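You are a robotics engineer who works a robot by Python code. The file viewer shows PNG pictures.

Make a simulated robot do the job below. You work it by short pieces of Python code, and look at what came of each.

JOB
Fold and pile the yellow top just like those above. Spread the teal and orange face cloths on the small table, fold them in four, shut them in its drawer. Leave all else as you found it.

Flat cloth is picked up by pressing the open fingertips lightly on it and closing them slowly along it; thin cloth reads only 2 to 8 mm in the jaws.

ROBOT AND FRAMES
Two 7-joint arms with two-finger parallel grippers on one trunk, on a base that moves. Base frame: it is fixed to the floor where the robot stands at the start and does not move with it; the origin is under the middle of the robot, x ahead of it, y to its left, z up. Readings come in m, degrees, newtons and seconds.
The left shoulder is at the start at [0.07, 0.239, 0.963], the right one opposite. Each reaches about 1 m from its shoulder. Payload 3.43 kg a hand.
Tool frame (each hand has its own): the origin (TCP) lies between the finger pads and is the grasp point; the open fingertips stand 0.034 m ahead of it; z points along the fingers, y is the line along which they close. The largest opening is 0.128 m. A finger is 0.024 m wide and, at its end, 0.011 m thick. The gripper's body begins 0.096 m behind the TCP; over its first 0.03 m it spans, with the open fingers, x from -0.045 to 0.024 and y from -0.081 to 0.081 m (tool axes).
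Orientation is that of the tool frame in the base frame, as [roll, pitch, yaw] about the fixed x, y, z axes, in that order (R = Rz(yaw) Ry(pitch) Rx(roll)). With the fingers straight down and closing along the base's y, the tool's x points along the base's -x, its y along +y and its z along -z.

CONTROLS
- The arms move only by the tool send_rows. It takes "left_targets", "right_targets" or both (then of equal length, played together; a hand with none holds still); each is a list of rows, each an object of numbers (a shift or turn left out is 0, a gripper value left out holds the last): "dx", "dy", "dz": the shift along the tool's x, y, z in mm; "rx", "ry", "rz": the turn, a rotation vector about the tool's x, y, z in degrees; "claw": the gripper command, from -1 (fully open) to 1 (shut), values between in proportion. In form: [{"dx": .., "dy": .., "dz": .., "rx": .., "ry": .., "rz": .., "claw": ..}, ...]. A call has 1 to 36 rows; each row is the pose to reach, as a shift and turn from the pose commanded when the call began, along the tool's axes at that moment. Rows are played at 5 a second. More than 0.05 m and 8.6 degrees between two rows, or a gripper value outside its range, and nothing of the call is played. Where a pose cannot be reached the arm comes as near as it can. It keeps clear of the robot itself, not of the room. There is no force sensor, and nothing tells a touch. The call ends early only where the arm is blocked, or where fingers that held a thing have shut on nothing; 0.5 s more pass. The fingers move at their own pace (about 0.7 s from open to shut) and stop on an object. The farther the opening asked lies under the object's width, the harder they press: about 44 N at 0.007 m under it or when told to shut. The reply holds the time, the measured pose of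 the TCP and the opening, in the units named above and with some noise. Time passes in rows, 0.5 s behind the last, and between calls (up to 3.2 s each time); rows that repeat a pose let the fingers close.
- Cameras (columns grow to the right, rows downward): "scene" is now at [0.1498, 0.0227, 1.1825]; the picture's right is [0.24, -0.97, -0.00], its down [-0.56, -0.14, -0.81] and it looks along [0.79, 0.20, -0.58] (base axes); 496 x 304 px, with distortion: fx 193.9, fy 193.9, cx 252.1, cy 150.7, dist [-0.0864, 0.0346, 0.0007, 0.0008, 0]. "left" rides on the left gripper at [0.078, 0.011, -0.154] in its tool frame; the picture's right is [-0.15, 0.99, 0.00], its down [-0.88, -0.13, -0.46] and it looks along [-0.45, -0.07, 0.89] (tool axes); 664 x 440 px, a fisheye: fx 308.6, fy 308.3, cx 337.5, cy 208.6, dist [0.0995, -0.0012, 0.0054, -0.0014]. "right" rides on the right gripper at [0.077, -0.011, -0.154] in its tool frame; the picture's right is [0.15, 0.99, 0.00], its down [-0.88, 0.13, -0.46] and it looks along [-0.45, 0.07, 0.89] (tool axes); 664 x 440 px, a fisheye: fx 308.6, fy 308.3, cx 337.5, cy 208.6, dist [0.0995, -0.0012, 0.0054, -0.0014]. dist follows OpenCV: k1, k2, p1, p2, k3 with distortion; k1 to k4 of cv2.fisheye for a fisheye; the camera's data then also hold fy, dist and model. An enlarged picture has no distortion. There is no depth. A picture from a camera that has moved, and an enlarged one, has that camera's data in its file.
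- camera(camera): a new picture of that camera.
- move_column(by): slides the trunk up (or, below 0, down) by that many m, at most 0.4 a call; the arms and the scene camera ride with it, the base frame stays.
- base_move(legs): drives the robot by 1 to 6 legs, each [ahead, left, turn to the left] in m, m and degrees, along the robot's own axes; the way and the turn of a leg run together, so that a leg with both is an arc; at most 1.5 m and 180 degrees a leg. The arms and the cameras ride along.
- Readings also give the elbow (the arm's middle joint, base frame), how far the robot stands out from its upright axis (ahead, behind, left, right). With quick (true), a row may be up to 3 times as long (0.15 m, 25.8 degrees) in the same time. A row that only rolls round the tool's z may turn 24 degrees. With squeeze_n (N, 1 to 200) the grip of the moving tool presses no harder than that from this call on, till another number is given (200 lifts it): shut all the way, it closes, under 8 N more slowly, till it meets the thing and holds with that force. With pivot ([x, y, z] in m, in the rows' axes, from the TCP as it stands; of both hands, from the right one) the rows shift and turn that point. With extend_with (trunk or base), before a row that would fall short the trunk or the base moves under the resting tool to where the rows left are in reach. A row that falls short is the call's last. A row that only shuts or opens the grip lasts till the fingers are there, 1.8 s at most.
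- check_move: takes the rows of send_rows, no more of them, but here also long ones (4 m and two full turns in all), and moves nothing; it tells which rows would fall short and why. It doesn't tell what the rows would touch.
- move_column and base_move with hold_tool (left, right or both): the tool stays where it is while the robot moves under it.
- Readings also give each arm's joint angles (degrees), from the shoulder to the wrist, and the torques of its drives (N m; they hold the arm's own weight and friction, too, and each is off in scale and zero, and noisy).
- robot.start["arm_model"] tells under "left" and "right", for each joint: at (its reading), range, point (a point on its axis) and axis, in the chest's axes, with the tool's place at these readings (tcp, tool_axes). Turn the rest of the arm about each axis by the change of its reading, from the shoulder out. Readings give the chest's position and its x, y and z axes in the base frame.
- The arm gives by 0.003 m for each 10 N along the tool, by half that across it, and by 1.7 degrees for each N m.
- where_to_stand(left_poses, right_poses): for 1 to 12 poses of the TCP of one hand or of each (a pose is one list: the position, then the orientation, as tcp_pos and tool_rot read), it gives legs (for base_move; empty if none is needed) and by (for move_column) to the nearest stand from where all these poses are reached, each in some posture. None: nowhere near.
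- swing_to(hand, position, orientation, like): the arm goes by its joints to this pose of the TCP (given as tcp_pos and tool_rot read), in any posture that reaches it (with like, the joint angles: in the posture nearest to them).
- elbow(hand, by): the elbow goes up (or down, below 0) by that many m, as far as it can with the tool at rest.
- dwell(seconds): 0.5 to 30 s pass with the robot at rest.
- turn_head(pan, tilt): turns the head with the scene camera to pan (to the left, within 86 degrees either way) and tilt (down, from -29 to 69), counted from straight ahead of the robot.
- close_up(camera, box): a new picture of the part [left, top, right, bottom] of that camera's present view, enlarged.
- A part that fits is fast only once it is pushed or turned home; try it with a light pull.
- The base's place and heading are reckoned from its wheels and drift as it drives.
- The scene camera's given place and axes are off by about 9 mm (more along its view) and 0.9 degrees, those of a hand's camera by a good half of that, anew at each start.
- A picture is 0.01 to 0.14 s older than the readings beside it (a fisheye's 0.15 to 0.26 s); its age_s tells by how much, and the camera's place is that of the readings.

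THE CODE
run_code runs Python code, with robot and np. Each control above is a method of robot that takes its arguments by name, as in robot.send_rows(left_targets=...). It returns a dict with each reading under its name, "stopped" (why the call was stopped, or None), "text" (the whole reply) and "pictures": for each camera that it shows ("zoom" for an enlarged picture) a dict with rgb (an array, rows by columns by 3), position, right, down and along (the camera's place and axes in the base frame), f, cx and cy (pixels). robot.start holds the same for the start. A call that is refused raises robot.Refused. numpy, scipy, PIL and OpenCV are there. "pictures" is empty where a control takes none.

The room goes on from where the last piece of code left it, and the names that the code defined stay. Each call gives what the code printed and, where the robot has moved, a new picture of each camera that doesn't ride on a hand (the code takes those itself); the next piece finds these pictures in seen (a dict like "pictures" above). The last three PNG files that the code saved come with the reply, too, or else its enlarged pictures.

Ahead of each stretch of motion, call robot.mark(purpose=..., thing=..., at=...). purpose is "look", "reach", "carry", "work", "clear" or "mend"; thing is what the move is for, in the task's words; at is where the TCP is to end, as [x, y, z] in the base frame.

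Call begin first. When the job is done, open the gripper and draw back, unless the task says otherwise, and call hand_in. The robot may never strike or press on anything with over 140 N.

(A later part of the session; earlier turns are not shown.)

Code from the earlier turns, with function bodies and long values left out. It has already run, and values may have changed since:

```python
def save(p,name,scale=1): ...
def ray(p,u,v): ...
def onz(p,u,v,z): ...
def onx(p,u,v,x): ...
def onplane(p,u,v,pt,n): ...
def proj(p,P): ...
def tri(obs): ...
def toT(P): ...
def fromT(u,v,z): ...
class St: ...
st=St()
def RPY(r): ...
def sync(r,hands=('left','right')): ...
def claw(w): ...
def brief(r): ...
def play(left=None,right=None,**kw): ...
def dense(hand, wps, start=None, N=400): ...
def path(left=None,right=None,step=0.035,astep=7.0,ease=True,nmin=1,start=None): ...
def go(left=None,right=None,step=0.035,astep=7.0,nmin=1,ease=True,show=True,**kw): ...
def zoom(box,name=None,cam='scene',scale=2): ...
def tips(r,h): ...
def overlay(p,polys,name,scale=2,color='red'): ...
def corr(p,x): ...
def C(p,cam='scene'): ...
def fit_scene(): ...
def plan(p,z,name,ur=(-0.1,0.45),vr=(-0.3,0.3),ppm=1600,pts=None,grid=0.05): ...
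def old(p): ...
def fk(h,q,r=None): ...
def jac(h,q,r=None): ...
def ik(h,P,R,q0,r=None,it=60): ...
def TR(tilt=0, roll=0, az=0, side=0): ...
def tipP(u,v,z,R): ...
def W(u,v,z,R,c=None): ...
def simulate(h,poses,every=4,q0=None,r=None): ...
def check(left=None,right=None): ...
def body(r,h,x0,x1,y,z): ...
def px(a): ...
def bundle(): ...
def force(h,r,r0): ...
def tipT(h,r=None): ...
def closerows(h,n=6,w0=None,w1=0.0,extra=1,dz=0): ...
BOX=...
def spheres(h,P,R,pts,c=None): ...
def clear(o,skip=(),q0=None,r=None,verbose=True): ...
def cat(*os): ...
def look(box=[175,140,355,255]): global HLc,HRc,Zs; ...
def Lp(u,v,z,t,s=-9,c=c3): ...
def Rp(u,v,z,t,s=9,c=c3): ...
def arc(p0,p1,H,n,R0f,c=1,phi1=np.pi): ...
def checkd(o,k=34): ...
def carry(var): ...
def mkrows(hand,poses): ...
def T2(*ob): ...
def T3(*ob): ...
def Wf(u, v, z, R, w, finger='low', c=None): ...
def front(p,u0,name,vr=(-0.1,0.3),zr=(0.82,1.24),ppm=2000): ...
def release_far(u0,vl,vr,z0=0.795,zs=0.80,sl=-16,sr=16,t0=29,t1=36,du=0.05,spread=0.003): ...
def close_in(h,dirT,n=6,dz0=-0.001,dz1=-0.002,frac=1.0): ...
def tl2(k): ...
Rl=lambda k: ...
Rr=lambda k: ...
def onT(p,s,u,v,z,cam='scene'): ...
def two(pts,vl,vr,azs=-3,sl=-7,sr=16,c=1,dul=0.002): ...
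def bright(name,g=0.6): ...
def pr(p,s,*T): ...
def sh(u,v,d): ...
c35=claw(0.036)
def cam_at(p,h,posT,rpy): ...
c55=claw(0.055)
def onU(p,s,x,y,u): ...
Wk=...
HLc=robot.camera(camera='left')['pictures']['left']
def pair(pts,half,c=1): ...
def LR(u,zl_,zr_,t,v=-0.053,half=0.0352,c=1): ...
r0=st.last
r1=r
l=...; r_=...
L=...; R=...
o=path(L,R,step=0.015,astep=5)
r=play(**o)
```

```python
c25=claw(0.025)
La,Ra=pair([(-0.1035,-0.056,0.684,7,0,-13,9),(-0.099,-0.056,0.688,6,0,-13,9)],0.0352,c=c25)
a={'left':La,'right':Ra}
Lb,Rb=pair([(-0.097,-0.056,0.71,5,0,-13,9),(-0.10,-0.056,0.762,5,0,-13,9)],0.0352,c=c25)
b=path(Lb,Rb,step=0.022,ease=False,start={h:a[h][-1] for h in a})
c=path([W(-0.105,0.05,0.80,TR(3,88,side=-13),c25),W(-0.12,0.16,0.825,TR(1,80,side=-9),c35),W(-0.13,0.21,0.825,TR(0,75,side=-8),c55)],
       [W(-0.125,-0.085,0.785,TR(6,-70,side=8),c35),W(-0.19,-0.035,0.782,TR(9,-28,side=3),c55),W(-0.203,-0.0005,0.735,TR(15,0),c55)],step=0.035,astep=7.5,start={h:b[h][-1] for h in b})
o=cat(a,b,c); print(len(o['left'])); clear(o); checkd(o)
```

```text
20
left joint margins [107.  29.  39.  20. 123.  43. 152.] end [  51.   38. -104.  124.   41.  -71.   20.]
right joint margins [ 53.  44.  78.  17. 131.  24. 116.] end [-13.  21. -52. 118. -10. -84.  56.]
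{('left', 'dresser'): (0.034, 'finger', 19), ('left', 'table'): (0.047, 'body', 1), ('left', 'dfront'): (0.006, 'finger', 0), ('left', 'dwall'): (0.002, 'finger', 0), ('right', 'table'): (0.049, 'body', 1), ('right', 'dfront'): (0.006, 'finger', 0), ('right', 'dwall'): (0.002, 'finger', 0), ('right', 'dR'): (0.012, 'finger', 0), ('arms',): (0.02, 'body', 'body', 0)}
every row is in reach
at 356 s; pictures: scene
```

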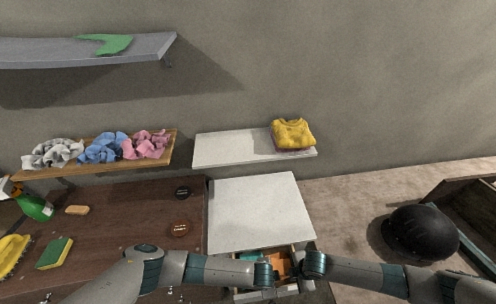

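```python
L1,R1=pair([(-0.102,-0.056,0.684,7,0,-13,9)],0.0352,c=claw(0.016)); L2,R2=pair([(-0.097,-0.056,0.688,6,0,-13,9)],0.0352,c=c25)
a={'left':L1+L2+L2,'right':R1+R2+R2}
Lb,Rb=pair([(-0.096,-0.056,0.71,5,0,-13,9),(-0.10,-0.056,0.762,5,0,-13,9)],0.0352,c=c25)
b=path(Lb,Rb,step=0.022,ease=False,start={h:a[h][-1] for h in a})
o=cat(a,b); clear(o)
robot.mark(purpose='clear',thing='folded orange face cloth, in the drawer',at=[float(x) for x in o['right'][-1][0]])
r=play(**o); brief(r)
look([205,215,325,304])
zl=zoom([240,60,480,300],'z1.png',cam='left',scale=1.3); bright('z1.png',0.55)
zr=zoom([180,70,420,310],'z2.png',cam='right',scale=1.3); bright('z2.png',0.6)
```

```text
left joint margins [107.  29.  39.  47. 128.  49. 160.] end [  47.    8. -106.   97.   36.  -66.   12.]
right joint margins [ 81.  64.  78.  29. 131.  44. 144.] end [ 18.  45. -67. 115.  33. -71. -25.]
{('left', 'table'): (0.046, 'body', 2), ('left', 'dfront'): (0.012, 'finger', 0), ('left', 'dwall'): (0.007, 'finger', 0), ('right', 'table'): (0.047, 'body', 1), ('right', 'dfront'): (0.012, 'finger', 0), ('right', 'dwall'): (0.007, 'finger', 0), ('right', 'dR'): (0.012, 'finger', 0), ('arms',): (0.02, 'body', 'body', 0)}
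t 357.7 stopped None
 left T[-0.1022 -0.0129  0.7951] rot[174.9  12.9  94.3] w 0.0252 elbowT [-0.0901  0.3657  1.115 ] q[  47.1    8.  -105.7   97.6   36.   -66.8   12. ]
 right T[-0.1034 -0.0959  0.7958] rot[-174.8    9.   -83.5] w 0.0246 elbowT [-0.279 -0.424  1.108] q[ 18.1  44.7 -67.4 115.9  32.3 -70.8 -24.7]
at 358 s; pictures: scene, z3.png, z1.png, z2.png
```

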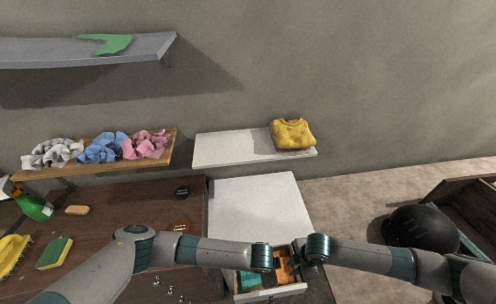

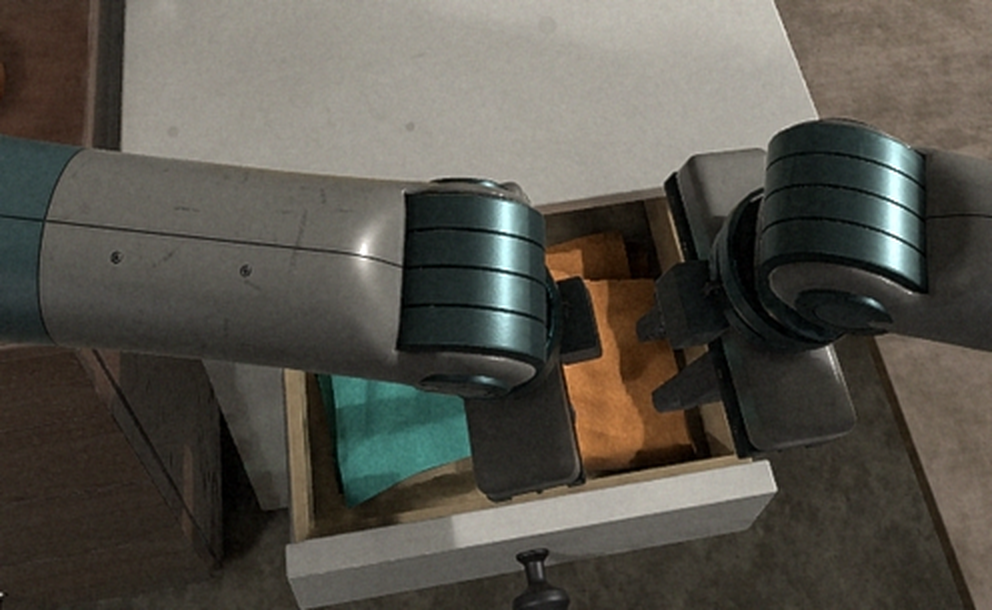

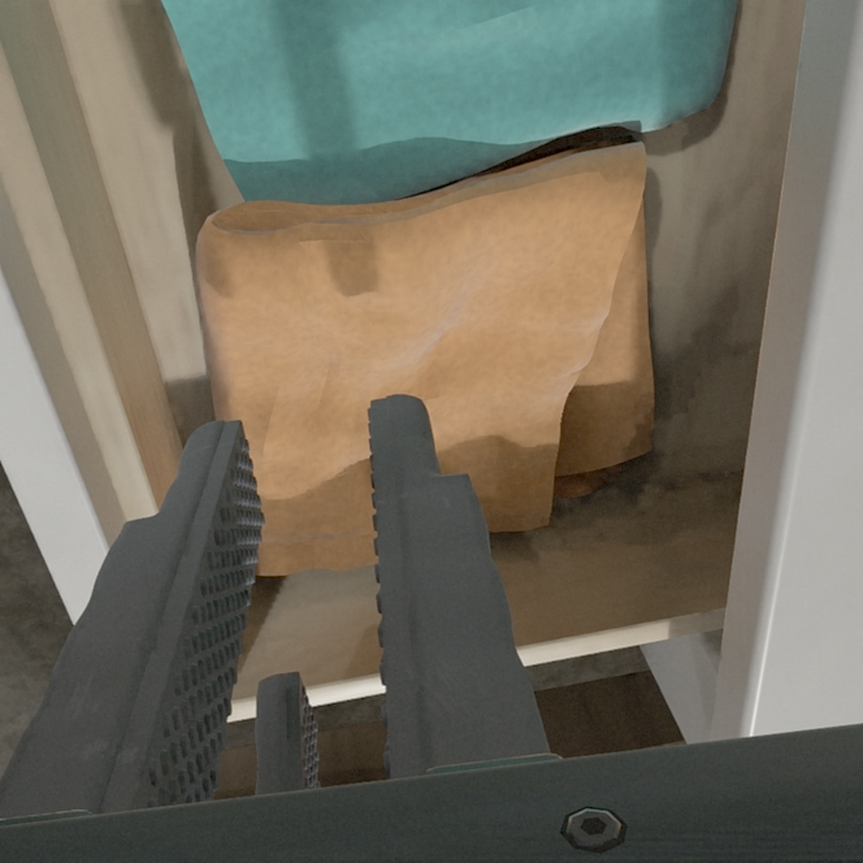

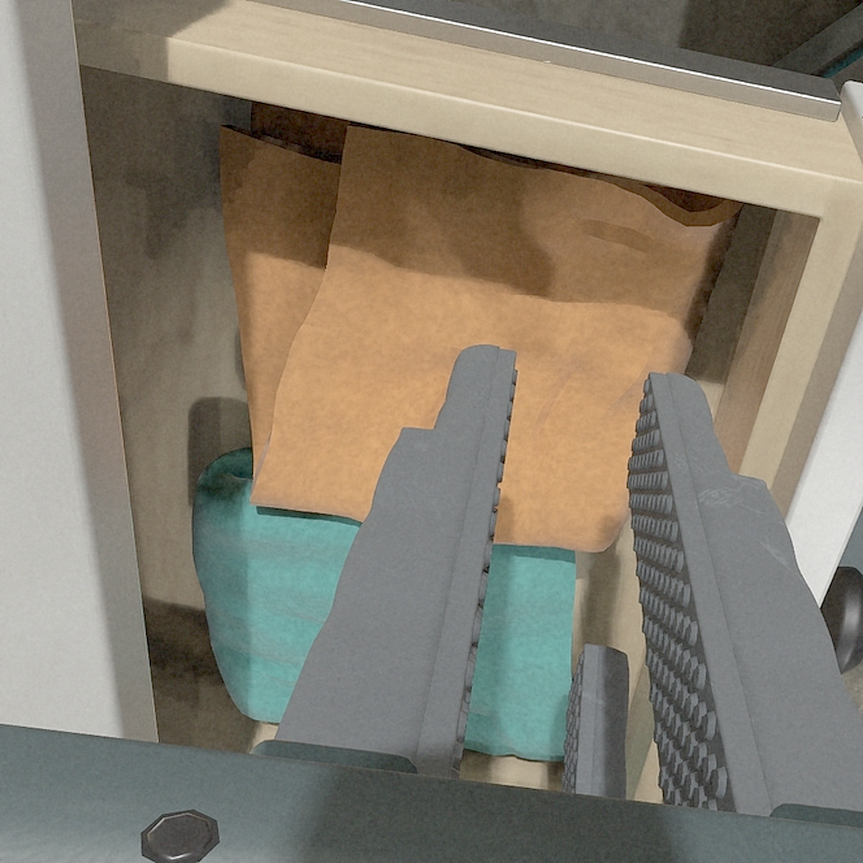

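```python
ZL=C(zl,'left');ZR=C(zr,'right')
print('top outer corner',T3((ZL,1.3,550,525),(ZR,1.3,348,127)))
print('top inner corner',T3((ZL,1.3,652,451),(ZR,1.3,221,127)))
print('top tube corner',T3((ZL,1.3,645,145),(ZR,1.3,251,503)))
print('bottom corner',onT(zr,1.3,252,102,0.662,'right'),onT(zl,1.3,622,468,0.662,'left'))
print('fold tube corner',T3((ZL,1.3,205,225),(ZR,1.3,608,545)),'fold open end',onT(zr,1.3,738,205,0.668,'right'))
plan(ZL,0.676,'p1.png',ur=(-0.16,0.06),vr=(-0.15,0.07),ppm=3600); bright('p1.png',0.55)
plan(C(HLc,'left'),0.676,'p2.png',ur=(-0.16,0.08),vr=(-0.15,0.15),ppm=3000); bright('p2.png',0.55)
```

```text
top outer corner (array([-0.0312, -0.1148,  0.6865]), [0.0007, 0.0007])
top inner corner (array([ 0.0072, -0.1038,  0.6723]), [0.0006, 0.0006])
top tube corner (array([-0.0056,  0.0046,  0.6914]), [0.0003, 0.0003])
bottom corner [ 0.0019 -0.1087  0.662 ] [ 0.0017 -0.1168  0.662 ]
fold tube corner (array([-0.1174,  0.0018,  0.6808]), [0.0005, 0.0005]) fold open end [-0.1323 -0.1086  0.668 ]
at 358 s; pictures: p1.png, p2.png
```

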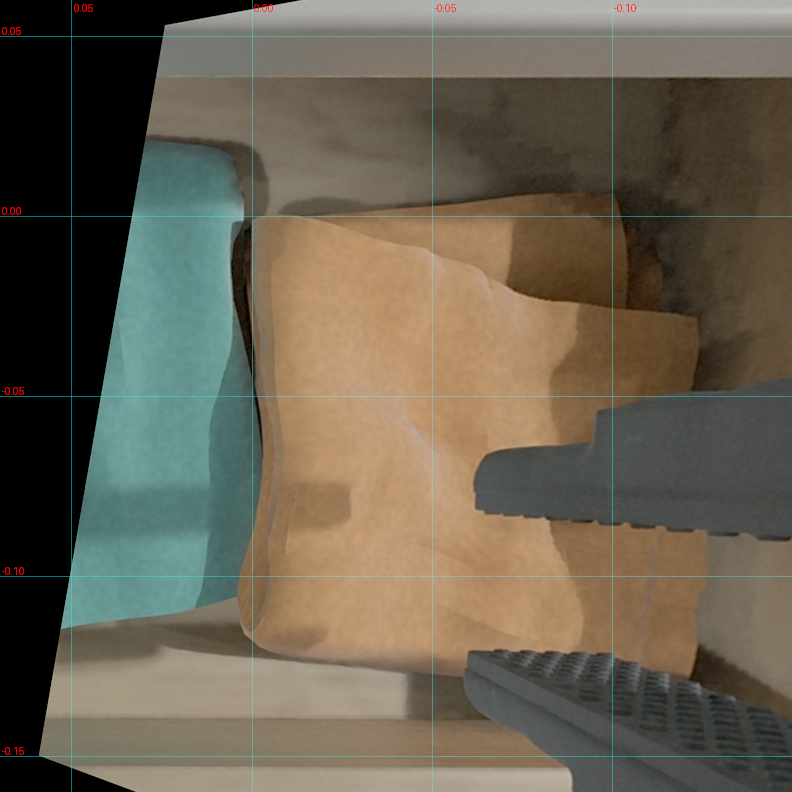

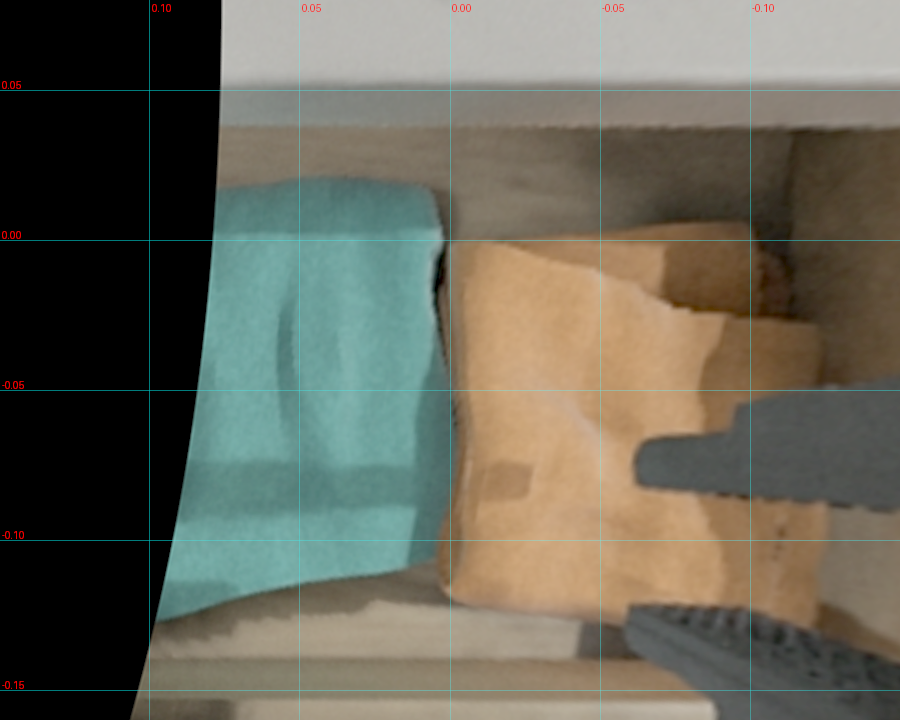

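```python
import inspect
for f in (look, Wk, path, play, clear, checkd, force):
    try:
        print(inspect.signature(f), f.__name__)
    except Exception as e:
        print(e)
print(tipT('left'), tipT('right'))
look([205,215,325,304])
```

```text
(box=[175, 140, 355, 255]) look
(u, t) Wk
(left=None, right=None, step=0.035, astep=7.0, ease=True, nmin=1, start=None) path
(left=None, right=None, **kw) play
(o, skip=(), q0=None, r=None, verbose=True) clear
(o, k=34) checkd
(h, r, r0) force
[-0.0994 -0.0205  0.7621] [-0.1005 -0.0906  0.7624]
at 358 s; pictures: z3.png, z1.png, z2.png
```

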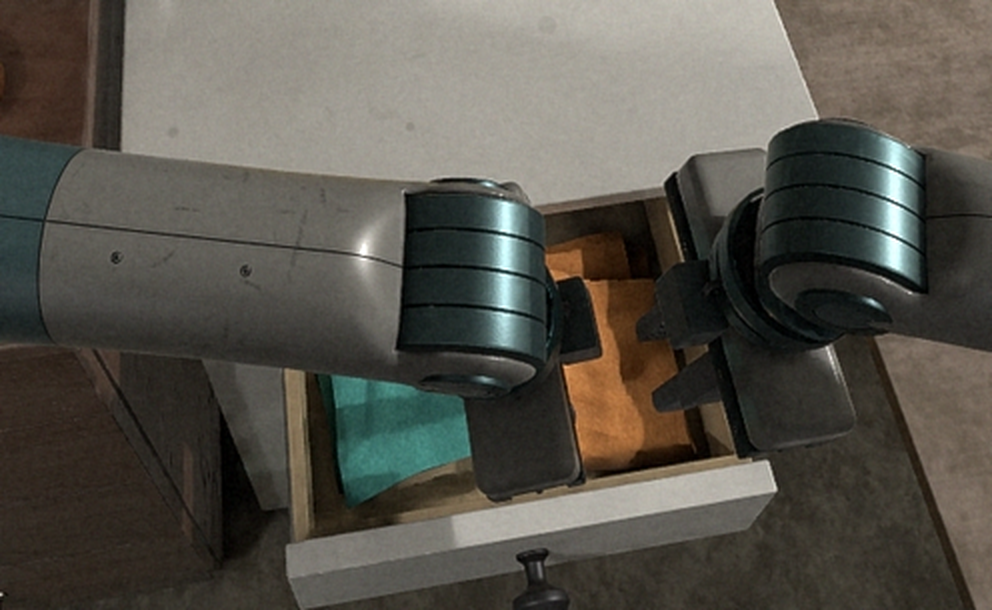

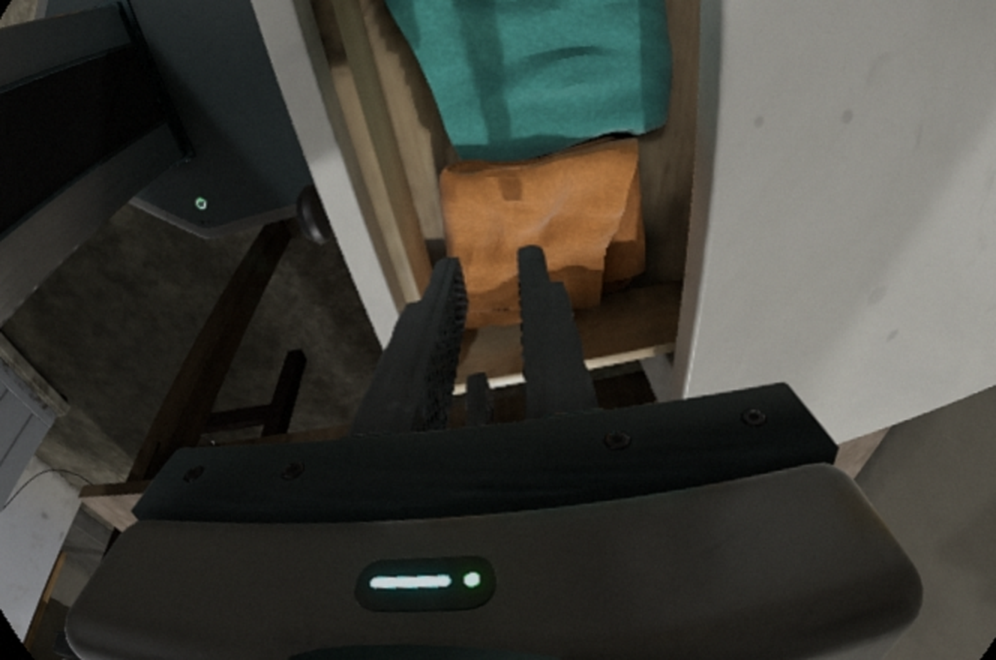

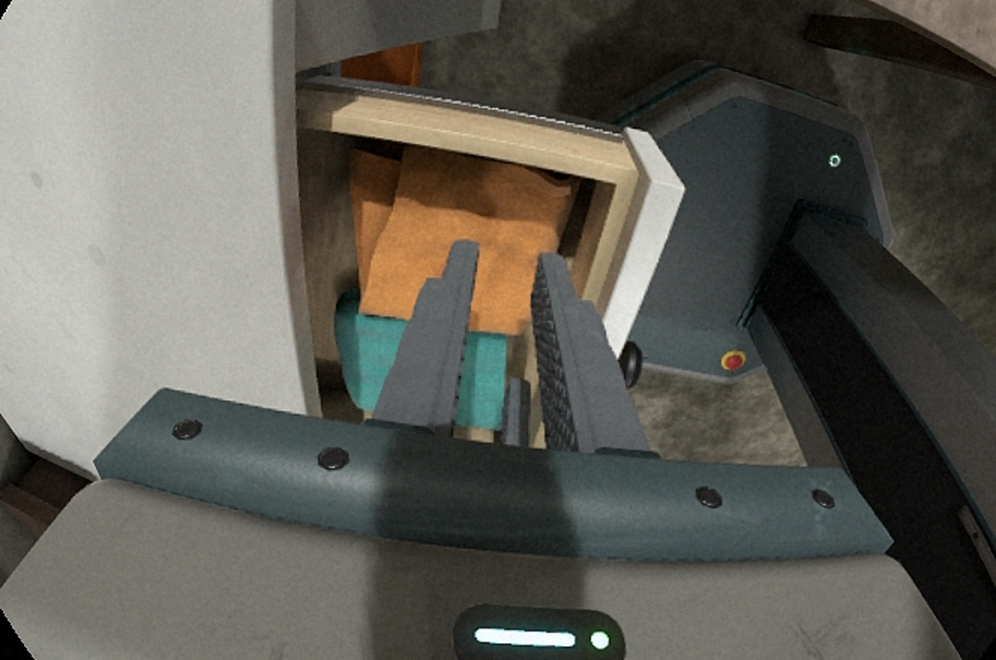

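```python
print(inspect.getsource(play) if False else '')
Lp=[W(-0.105,0.05,0.80,TR(3,88,side=-13),c25),W(-0.12,0.16,0.825,TR(1,80,side=-9),c35),W(-0.13,0.21,0.825,TR(0,75,side=-8),c55)]
Rp=[W(-0.094,-0.094,0.735,TR(3,-90,side=7),c25),W(-0.088,-0.096,0.70,TR(1,-90,side=4),c25),W(-0.086,-0.096,0.677,TR(0,-90,side=3),c25)]
o1=path(Lp,Rp,step=0.035,astep=7.5)
print(type(o1), {k:len(v) for k,v in o1.items()} if isinstance(o1,dict) else len(o1))
print(clear(o1))
print(checkd(o1))
zoom([220,80,420,240],'z1.png','right')
bright('z1.png',0.75) if False else None
```

```text
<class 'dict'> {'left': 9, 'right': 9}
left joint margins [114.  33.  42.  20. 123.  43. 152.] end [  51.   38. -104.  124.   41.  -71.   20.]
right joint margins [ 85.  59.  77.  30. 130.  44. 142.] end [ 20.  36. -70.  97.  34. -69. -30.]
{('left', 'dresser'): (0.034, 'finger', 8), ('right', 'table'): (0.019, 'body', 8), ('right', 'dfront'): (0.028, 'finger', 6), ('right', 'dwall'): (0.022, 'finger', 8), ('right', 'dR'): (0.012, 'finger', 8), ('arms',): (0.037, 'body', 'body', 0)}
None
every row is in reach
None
at 358 s; pictures: scene, z1.png
```

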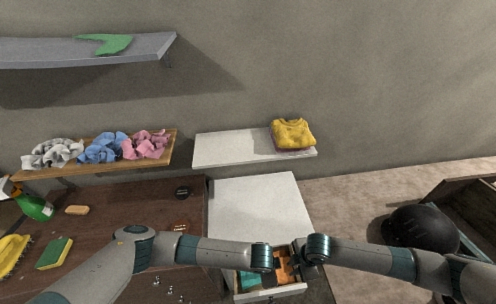

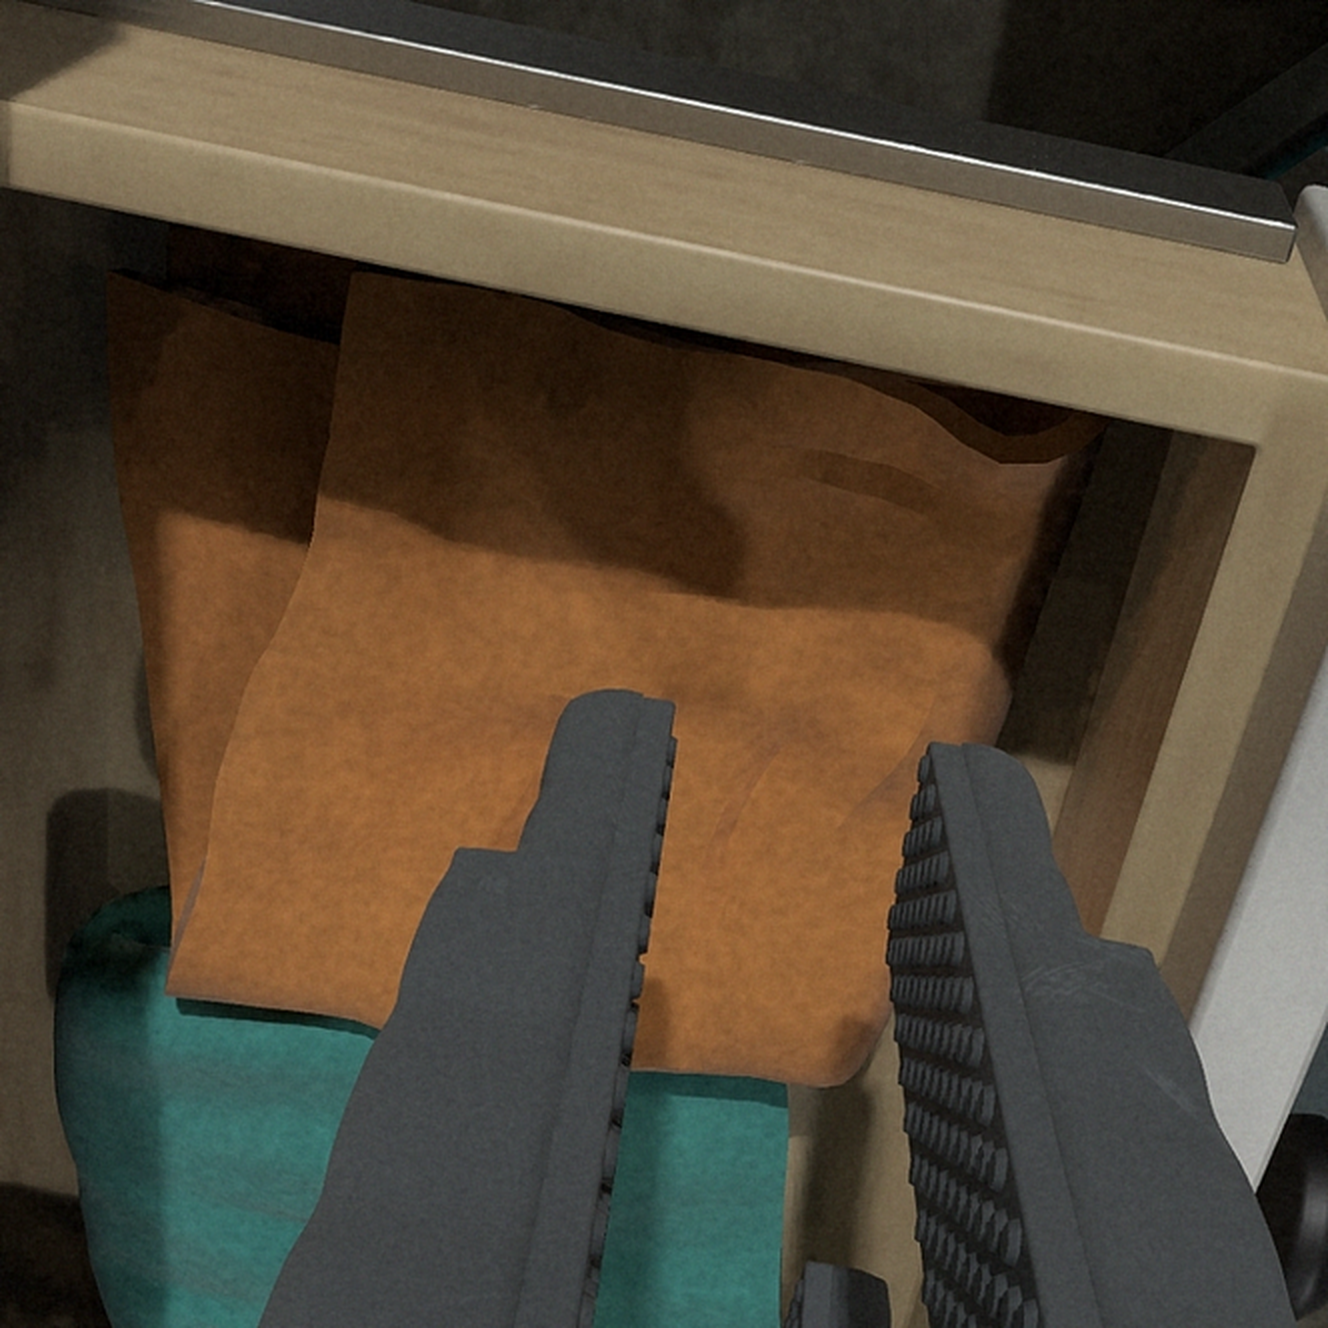

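```python
robot.mark(purpose="work", thing="orange face cloth", at=[float(x) for x in (Rp[-1][0] if isinstance(Rp[-1],(tuple,list)) else T3(-0.086,-0.096,0.677))])
r0=robot.camera(camera='right')
r=play(**o1)
print(r['stopped'], tipT('left'), tipT('right'))
look([205,215,325,304])
```

```text
None [-0.1301  0.2109  0.8252] [-0.0865 -0.0939  0.6778]
at 361 s; pictures: scene, z3.png, z1.png, z2.png
```

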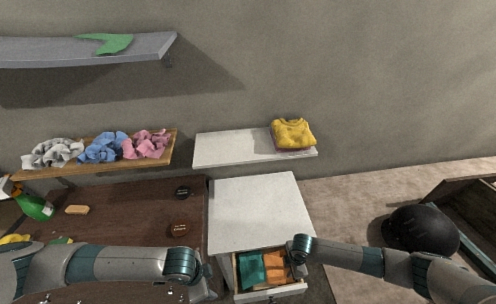

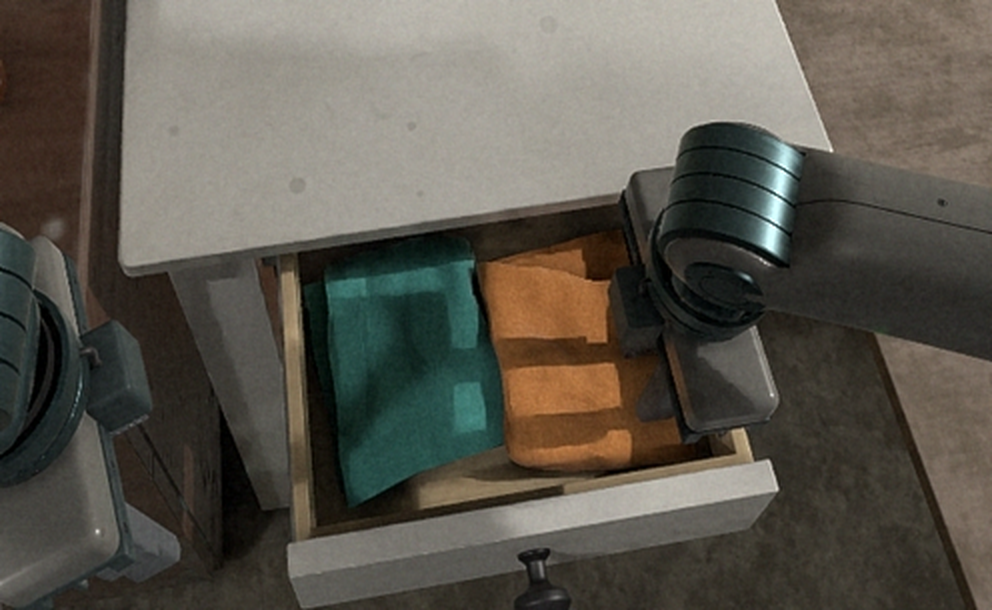

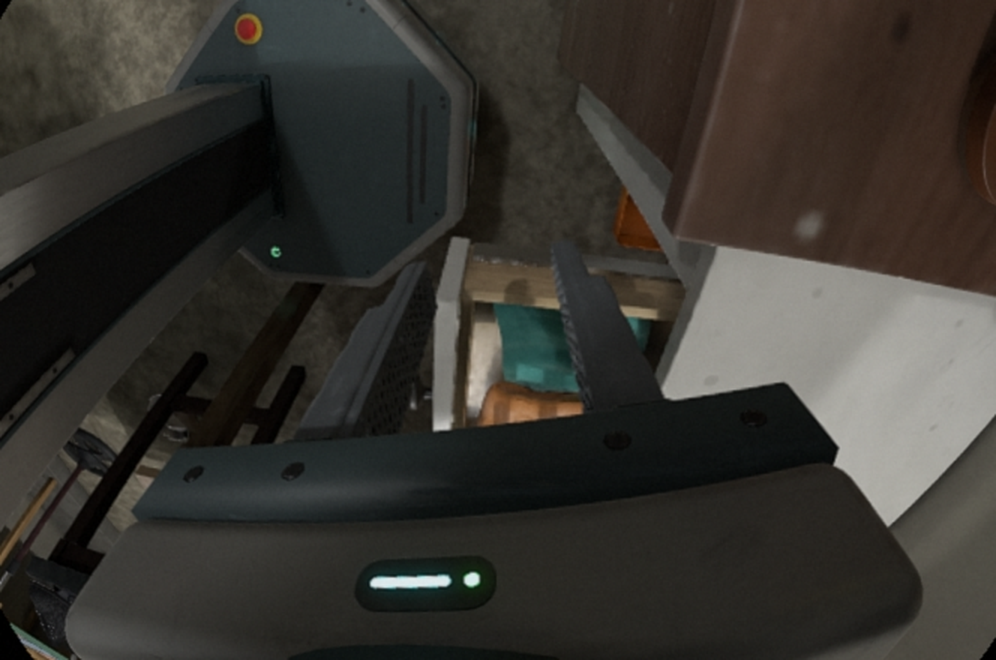

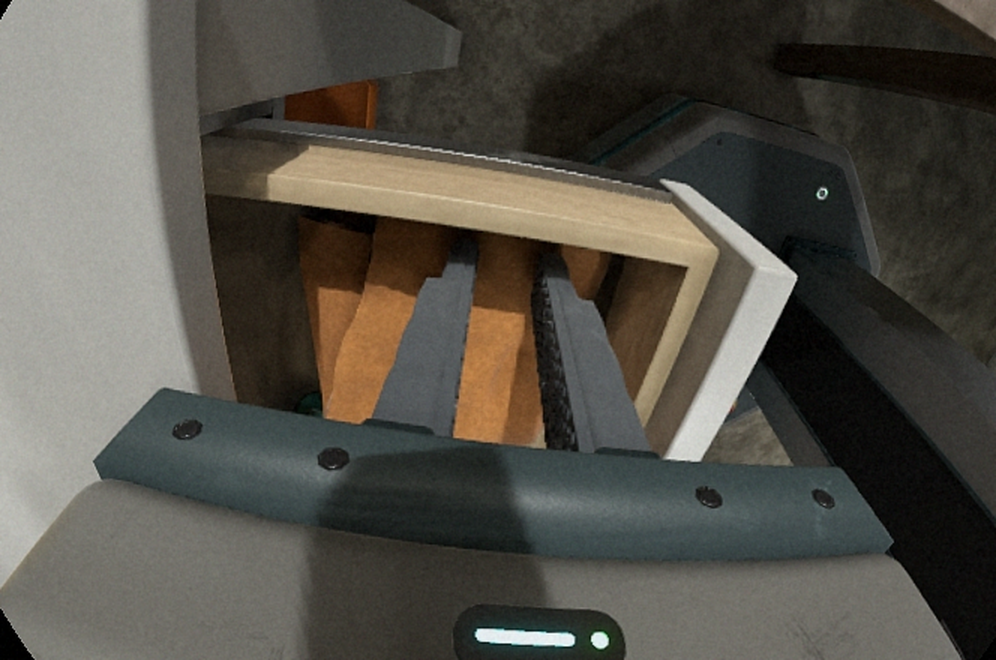

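```python
Za=zoom([180,110,440,310],'z1.png','right')
print(force('right',r,r0))
```

```text
Traceback (most recent call last):
  File "code199", line 2, in <module>
    print(force('right',r,r0))
          ~~~~~^^^^^^^^^^^^^^
  File "code18", line 4, in force
    dt=np.array(r[h+'_joint torques'])-np.array(r0[h+'_joint torques'])
                                                ~~^^^^^^^^^^^^^^^^^^^^
KeyError: 'right_joint torques'
at 361 s; pictures: z1.png
```

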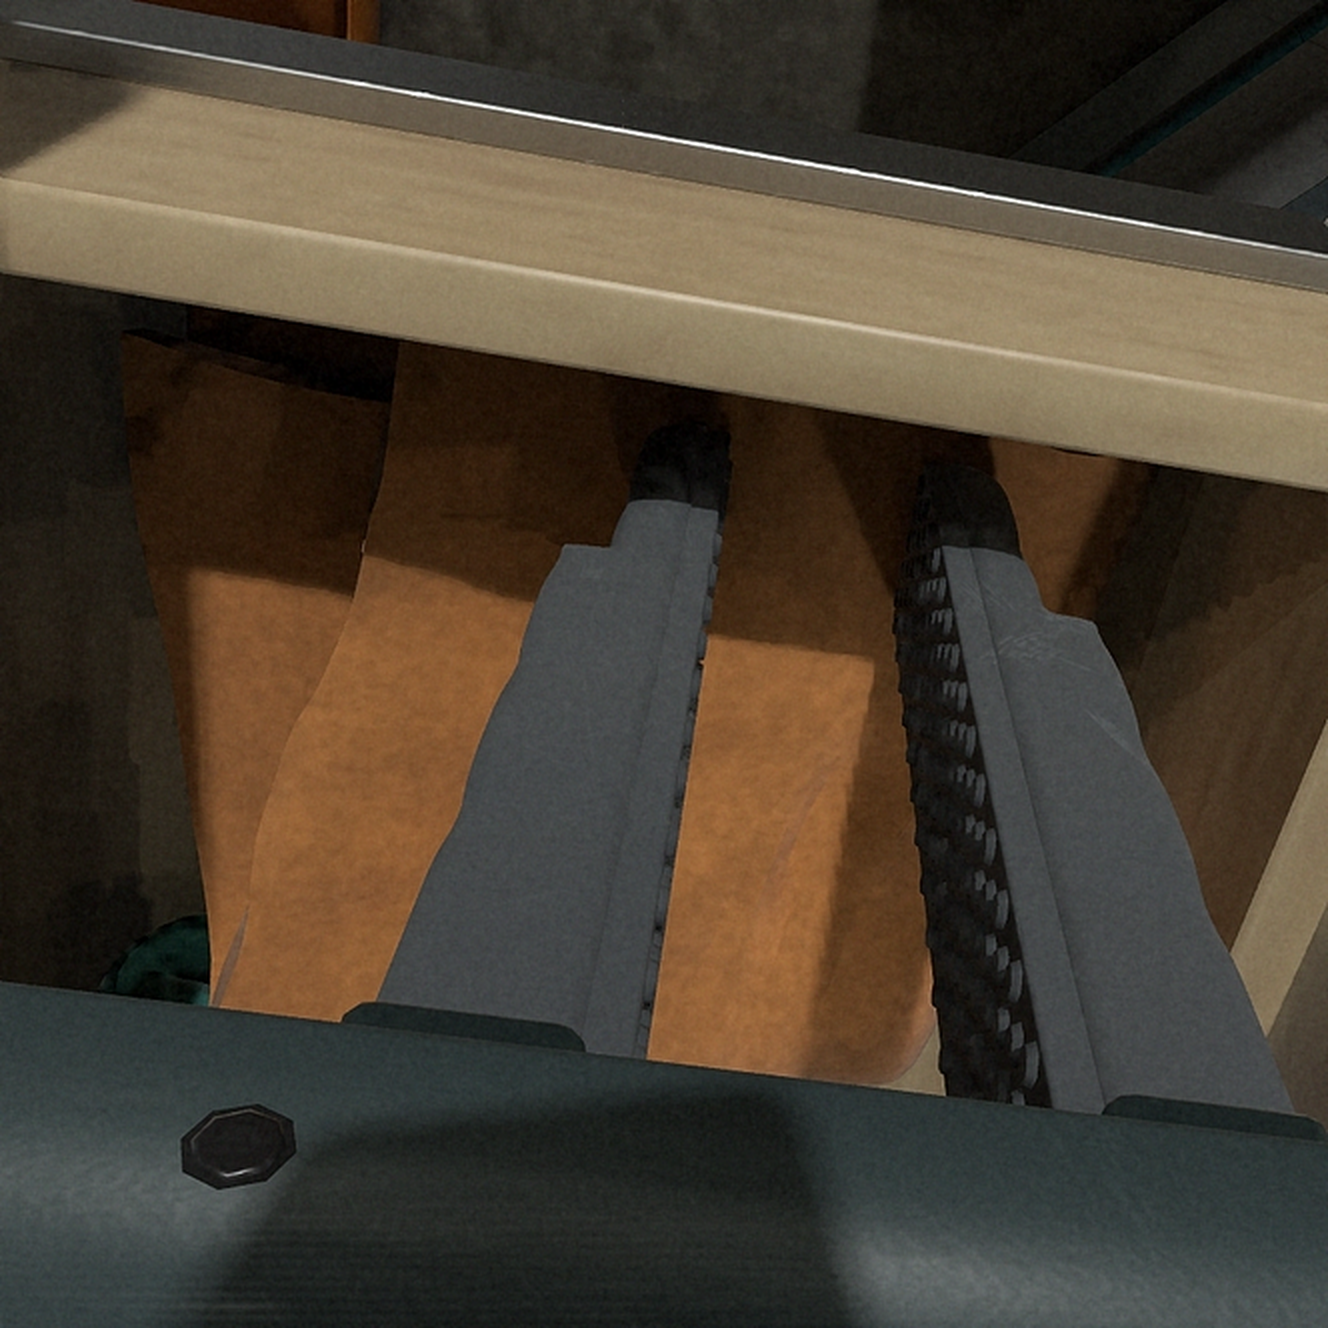

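```python
r_b=r
Rp=[W(-0.084,-0.096,0.675,TR(0,-90,side=3),c25),W(-0.064,-0.095,0.675,TR(0,-90,side=3),c25)]
o2=path(None,Rp,step=0.008,astep=7.5)
print({k:(len(v) if v is not None else None) for k,v in o2.items()})
cl=clear(o2)
print(cl)
robot.mark(purpose="work", thing="orange face cloth", at=[float(x) for x in Rp[-1][0]])
r=play(**o2)
print(r['stopped'], tipT('right'), force('right',r,r_b))
Za=zoom([180,110,440,310],'z1.png','right')
Zs=zoom([205,215,325,304],'z3.png','scene')
```

```text
{'right': 5}
right joint margins [ 86.  58.  77.  48. 128.  46. 140.] end [ 22.  35. -70.  94.  36. -69. -32.]
{('right', 'table'): (0.009, 'body', 4), ('right', 'dfront'): (0.032, 'finger', 0), ('right', 'dwall'): (0.024, 'finger', 0), ('right', 'dR'): (0.012, 'finger', 0)}
None
None [-0.0652 -0.0936  0.6753] [-1.1099 -0.8251 -0.8563]
at 362 s; pictures: scene, z1.png, z3.png
```

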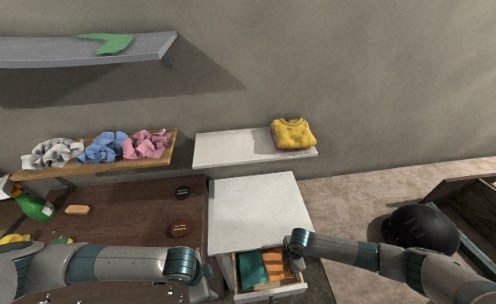

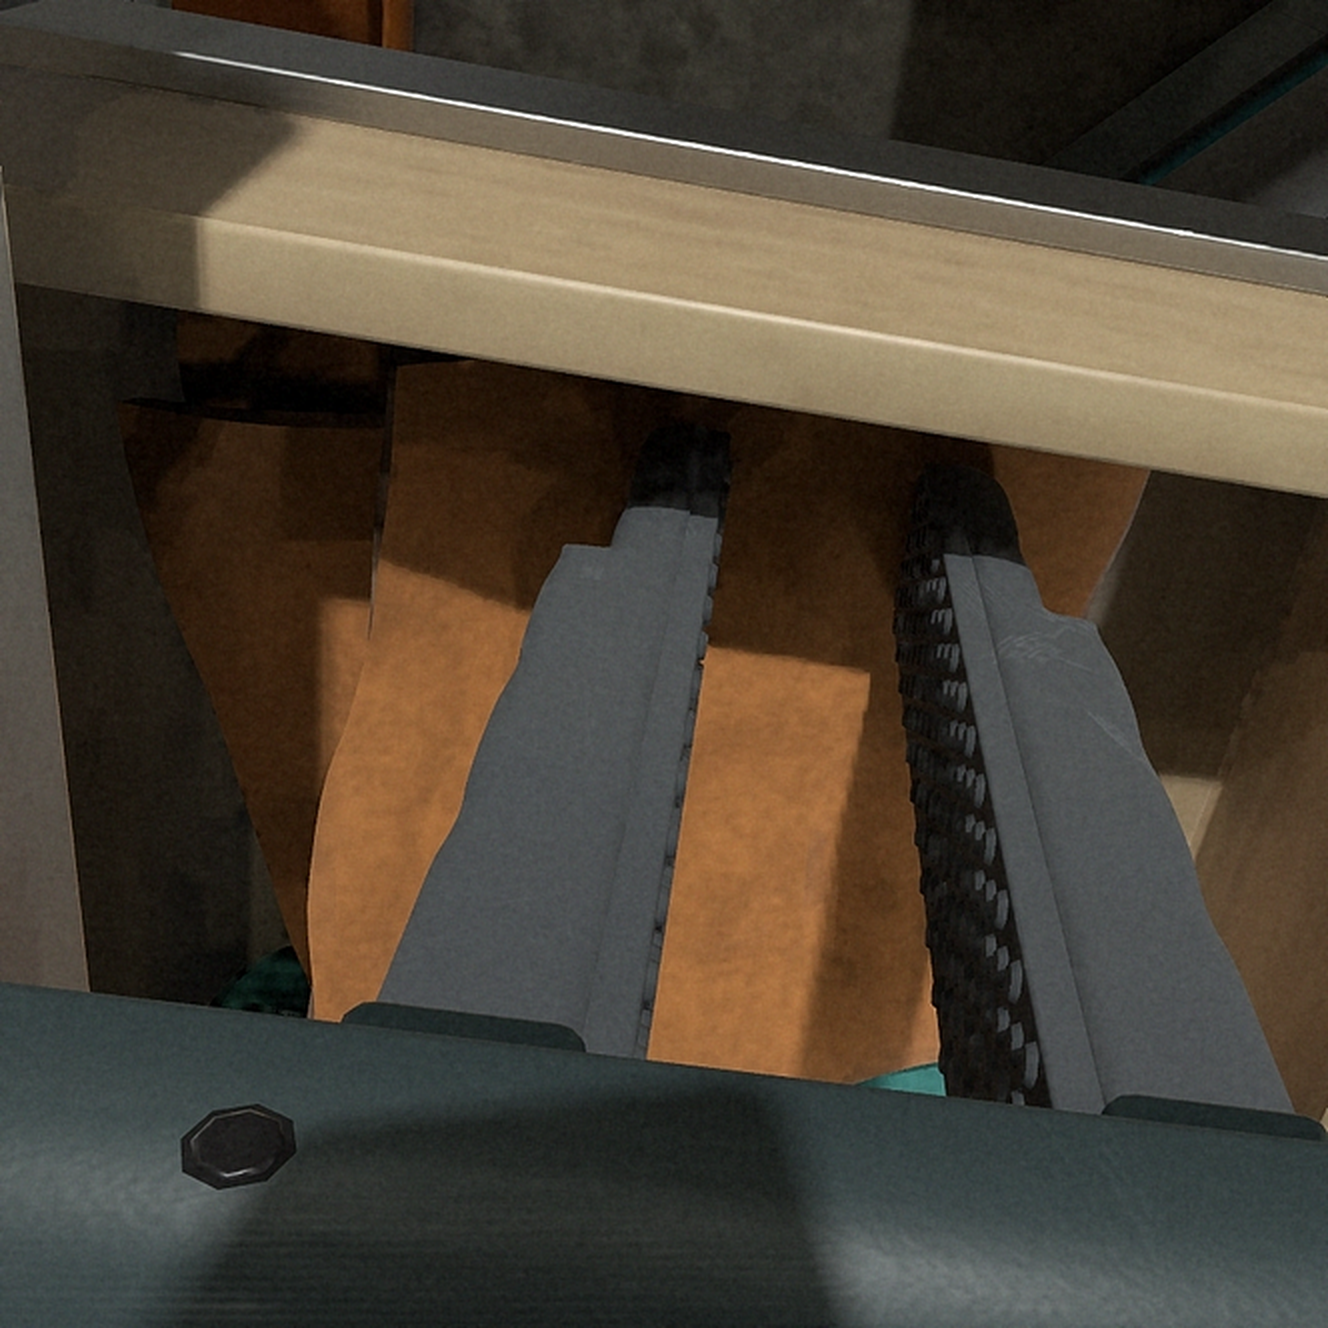

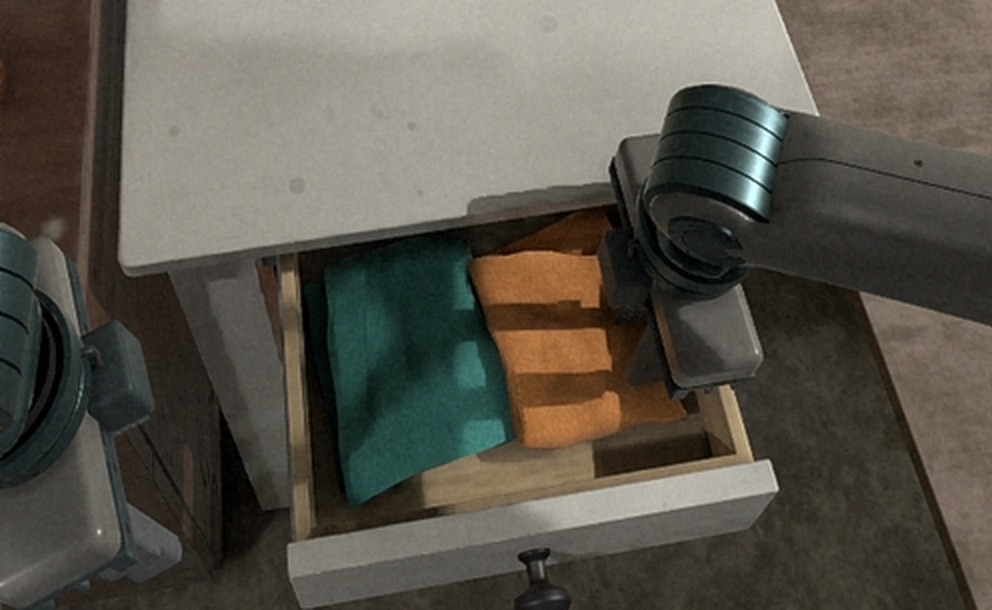

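```python
k0=Wk(-0.191,17); print(k0)
print(W(-0.203,-0.0005,0.735,TR(15,0),c55))
kk=(k0[0],k0[1],c55)
Rp=[W(-0.072,-0.094,0.715,TR(1,-90,side=3),c25),W(-0.095,-0.091,0.765,TR(4,-85,side=5),c25),W(-0.135,-0.078,0.788,TR(6,-66,side=6),c35),W(-0.19,-0.035,0.782,TR(9,-28,side=3),c55),W(-0.203,-0.0005,0.735,TR(15,0),c55)]
o3=path(None,Rp,step=0.035,astep=7.5)
print(len(o3['right']))
print(clear(o3)); checkd(o3)
```

```text
(array([ 0.7398, -0.1878,  0.7194]), Rotation.from_matrix(array([[-0.952 , -0.095 ,  0.2911],
                            [-0.0908,  0.9955,  0.0278],
                            [-0.2924,  0.    , -0.9563]])), 1)
(array([ 0.7267, -0.1891,  0.7678]), Rotation.from_matrix(array([[-0.9616, -0.095 ,  0.2576],
                            [-0.0917,  0.9955,  0.0246],
                            [-0.2588,  0.    , -0.9659]])), 0.140625)
16
right joint margins [ 53.  45.  78.  17. 128.  24. 116.] end [-13.  22. -52. 118. -10. -84.  56.]
{('right', 'table'): (0.029, 'body', 0), ('right', 'dfront'): (0.048, 'finger', 0), ('right', 'dwall'): (0.045, 'finger', 0), ('right', 'dR'): (0.02, 'finger', 0)}
None
every row is in reach
at 362 s; pictures: scene
```

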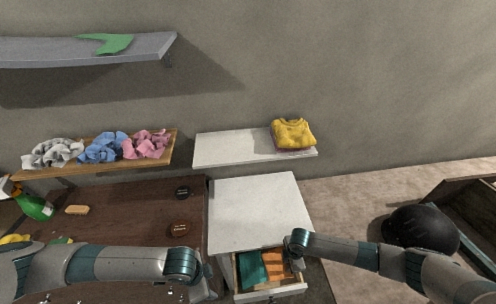

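```python
print({k:v for k,v in BOX.items()})
import dis
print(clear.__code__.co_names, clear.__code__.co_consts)
print(o3['right'][-1])
```

```text
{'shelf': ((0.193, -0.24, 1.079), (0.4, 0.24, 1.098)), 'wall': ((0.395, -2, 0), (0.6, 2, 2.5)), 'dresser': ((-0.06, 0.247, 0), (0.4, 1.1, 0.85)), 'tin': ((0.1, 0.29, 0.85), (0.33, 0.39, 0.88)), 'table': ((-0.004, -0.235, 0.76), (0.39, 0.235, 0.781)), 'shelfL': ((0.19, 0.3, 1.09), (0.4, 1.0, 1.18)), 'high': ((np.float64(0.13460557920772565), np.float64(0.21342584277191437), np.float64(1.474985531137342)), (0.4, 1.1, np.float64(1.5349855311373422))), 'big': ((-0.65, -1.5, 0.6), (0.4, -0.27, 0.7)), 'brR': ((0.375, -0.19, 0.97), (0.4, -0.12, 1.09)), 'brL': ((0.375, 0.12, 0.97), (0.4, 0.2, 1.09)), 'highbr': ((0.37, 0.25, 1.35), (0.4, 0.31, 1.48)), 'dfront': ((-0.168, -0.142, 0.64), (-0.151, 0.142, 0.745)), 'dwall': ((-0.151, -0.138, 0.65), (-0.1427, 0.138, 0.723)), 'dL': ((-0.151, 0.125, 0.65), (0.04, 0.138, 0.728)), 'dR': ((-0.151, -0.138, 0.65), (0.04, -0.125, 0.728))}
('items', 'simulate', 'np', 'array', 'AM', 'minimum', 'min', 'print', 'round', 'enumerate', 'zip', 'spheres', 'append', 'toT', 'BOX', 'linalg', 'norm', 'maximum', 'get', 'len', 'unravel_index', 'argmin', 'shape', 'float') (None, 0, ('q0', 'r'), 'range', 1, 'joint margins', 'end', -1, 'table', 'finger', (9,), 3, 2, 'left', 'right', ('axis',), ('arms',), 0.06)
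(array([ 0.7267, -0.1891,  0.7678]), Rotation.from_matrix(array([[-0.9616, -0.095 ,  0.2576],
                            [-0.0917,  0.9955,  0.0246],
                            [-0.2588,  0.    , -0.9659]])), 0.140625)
at 362 s; pictures: none, as the robot has not moved
```

```python
lo,hi=map(np.array,BOX['dfront'])
for i,(p,R_,cw) in enumerate(o3['right']):
    w=(1-cw)/2*0.128
    pts=[]
    for sy in (-1,1):
        for x in (-0.012,0.012):
            for (z,t) in ((0.034,0.011),(0.0,0.018),(-0.04,0.028),(-0.096,0.035)):
                for y in (w/2,w/2+t):
                    pts.append(toT(p+R_.apply([x,sy*y,z])))
    pts=np.array(pts)
    d=np.linalg.norm(np.maximum(0,np.maximum(lo-pts,pts-hi)),axis=1).min()
    print(i,np.round(toT(p+R_.apply([0,0,0.034])),3),round(d,3))
```

```text
0 [-0.067 -0.095  0.694] 0.048
1 [-0.076 -0.093  0.727] 0.046
2 [-0.09  -0.092  0.759] 0.038
3 [-0.106 -0.089  0.774] 0.032
4 [-0.122 -0.084  0.784] 0.036
5 [-0.136 -0.078  0.788] 0.04
6 [-0.149 -0.071  0.788] 0.04
7 [-0.161 -0.063  0.787] 0.041
8 [-0.172 -0.054  0.786] 0.04
9 [-0.182 -0.045  0.784] 0.039
10 [-0.189 -0.036  0.782] 0.039
11 [-0.194 -0.028  0.778] 0.036
12 [-0.198 -0.019  0.767] 0.027
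13 [-0.201 -0.01   0.753] 0.02
14 [-0.203 -0.004  0.741] 0.021
15 [-0.203 -0.     0.735] 0.023
at 362 s; pictures: none, as the robot has not moved
```

```python
robot.mark(purpose="reach", thing="drawer knob of the small table", at=[float(x) for x in k0[0]])
r=play(**o3)
print(r['stopped'], tipT('right'))
look([205,215,325,304])
```

```text
None [-0.2039  0.0005  0.7359]
at 366 s; pictures: scene, z3.png, z1.png, z2.png
```

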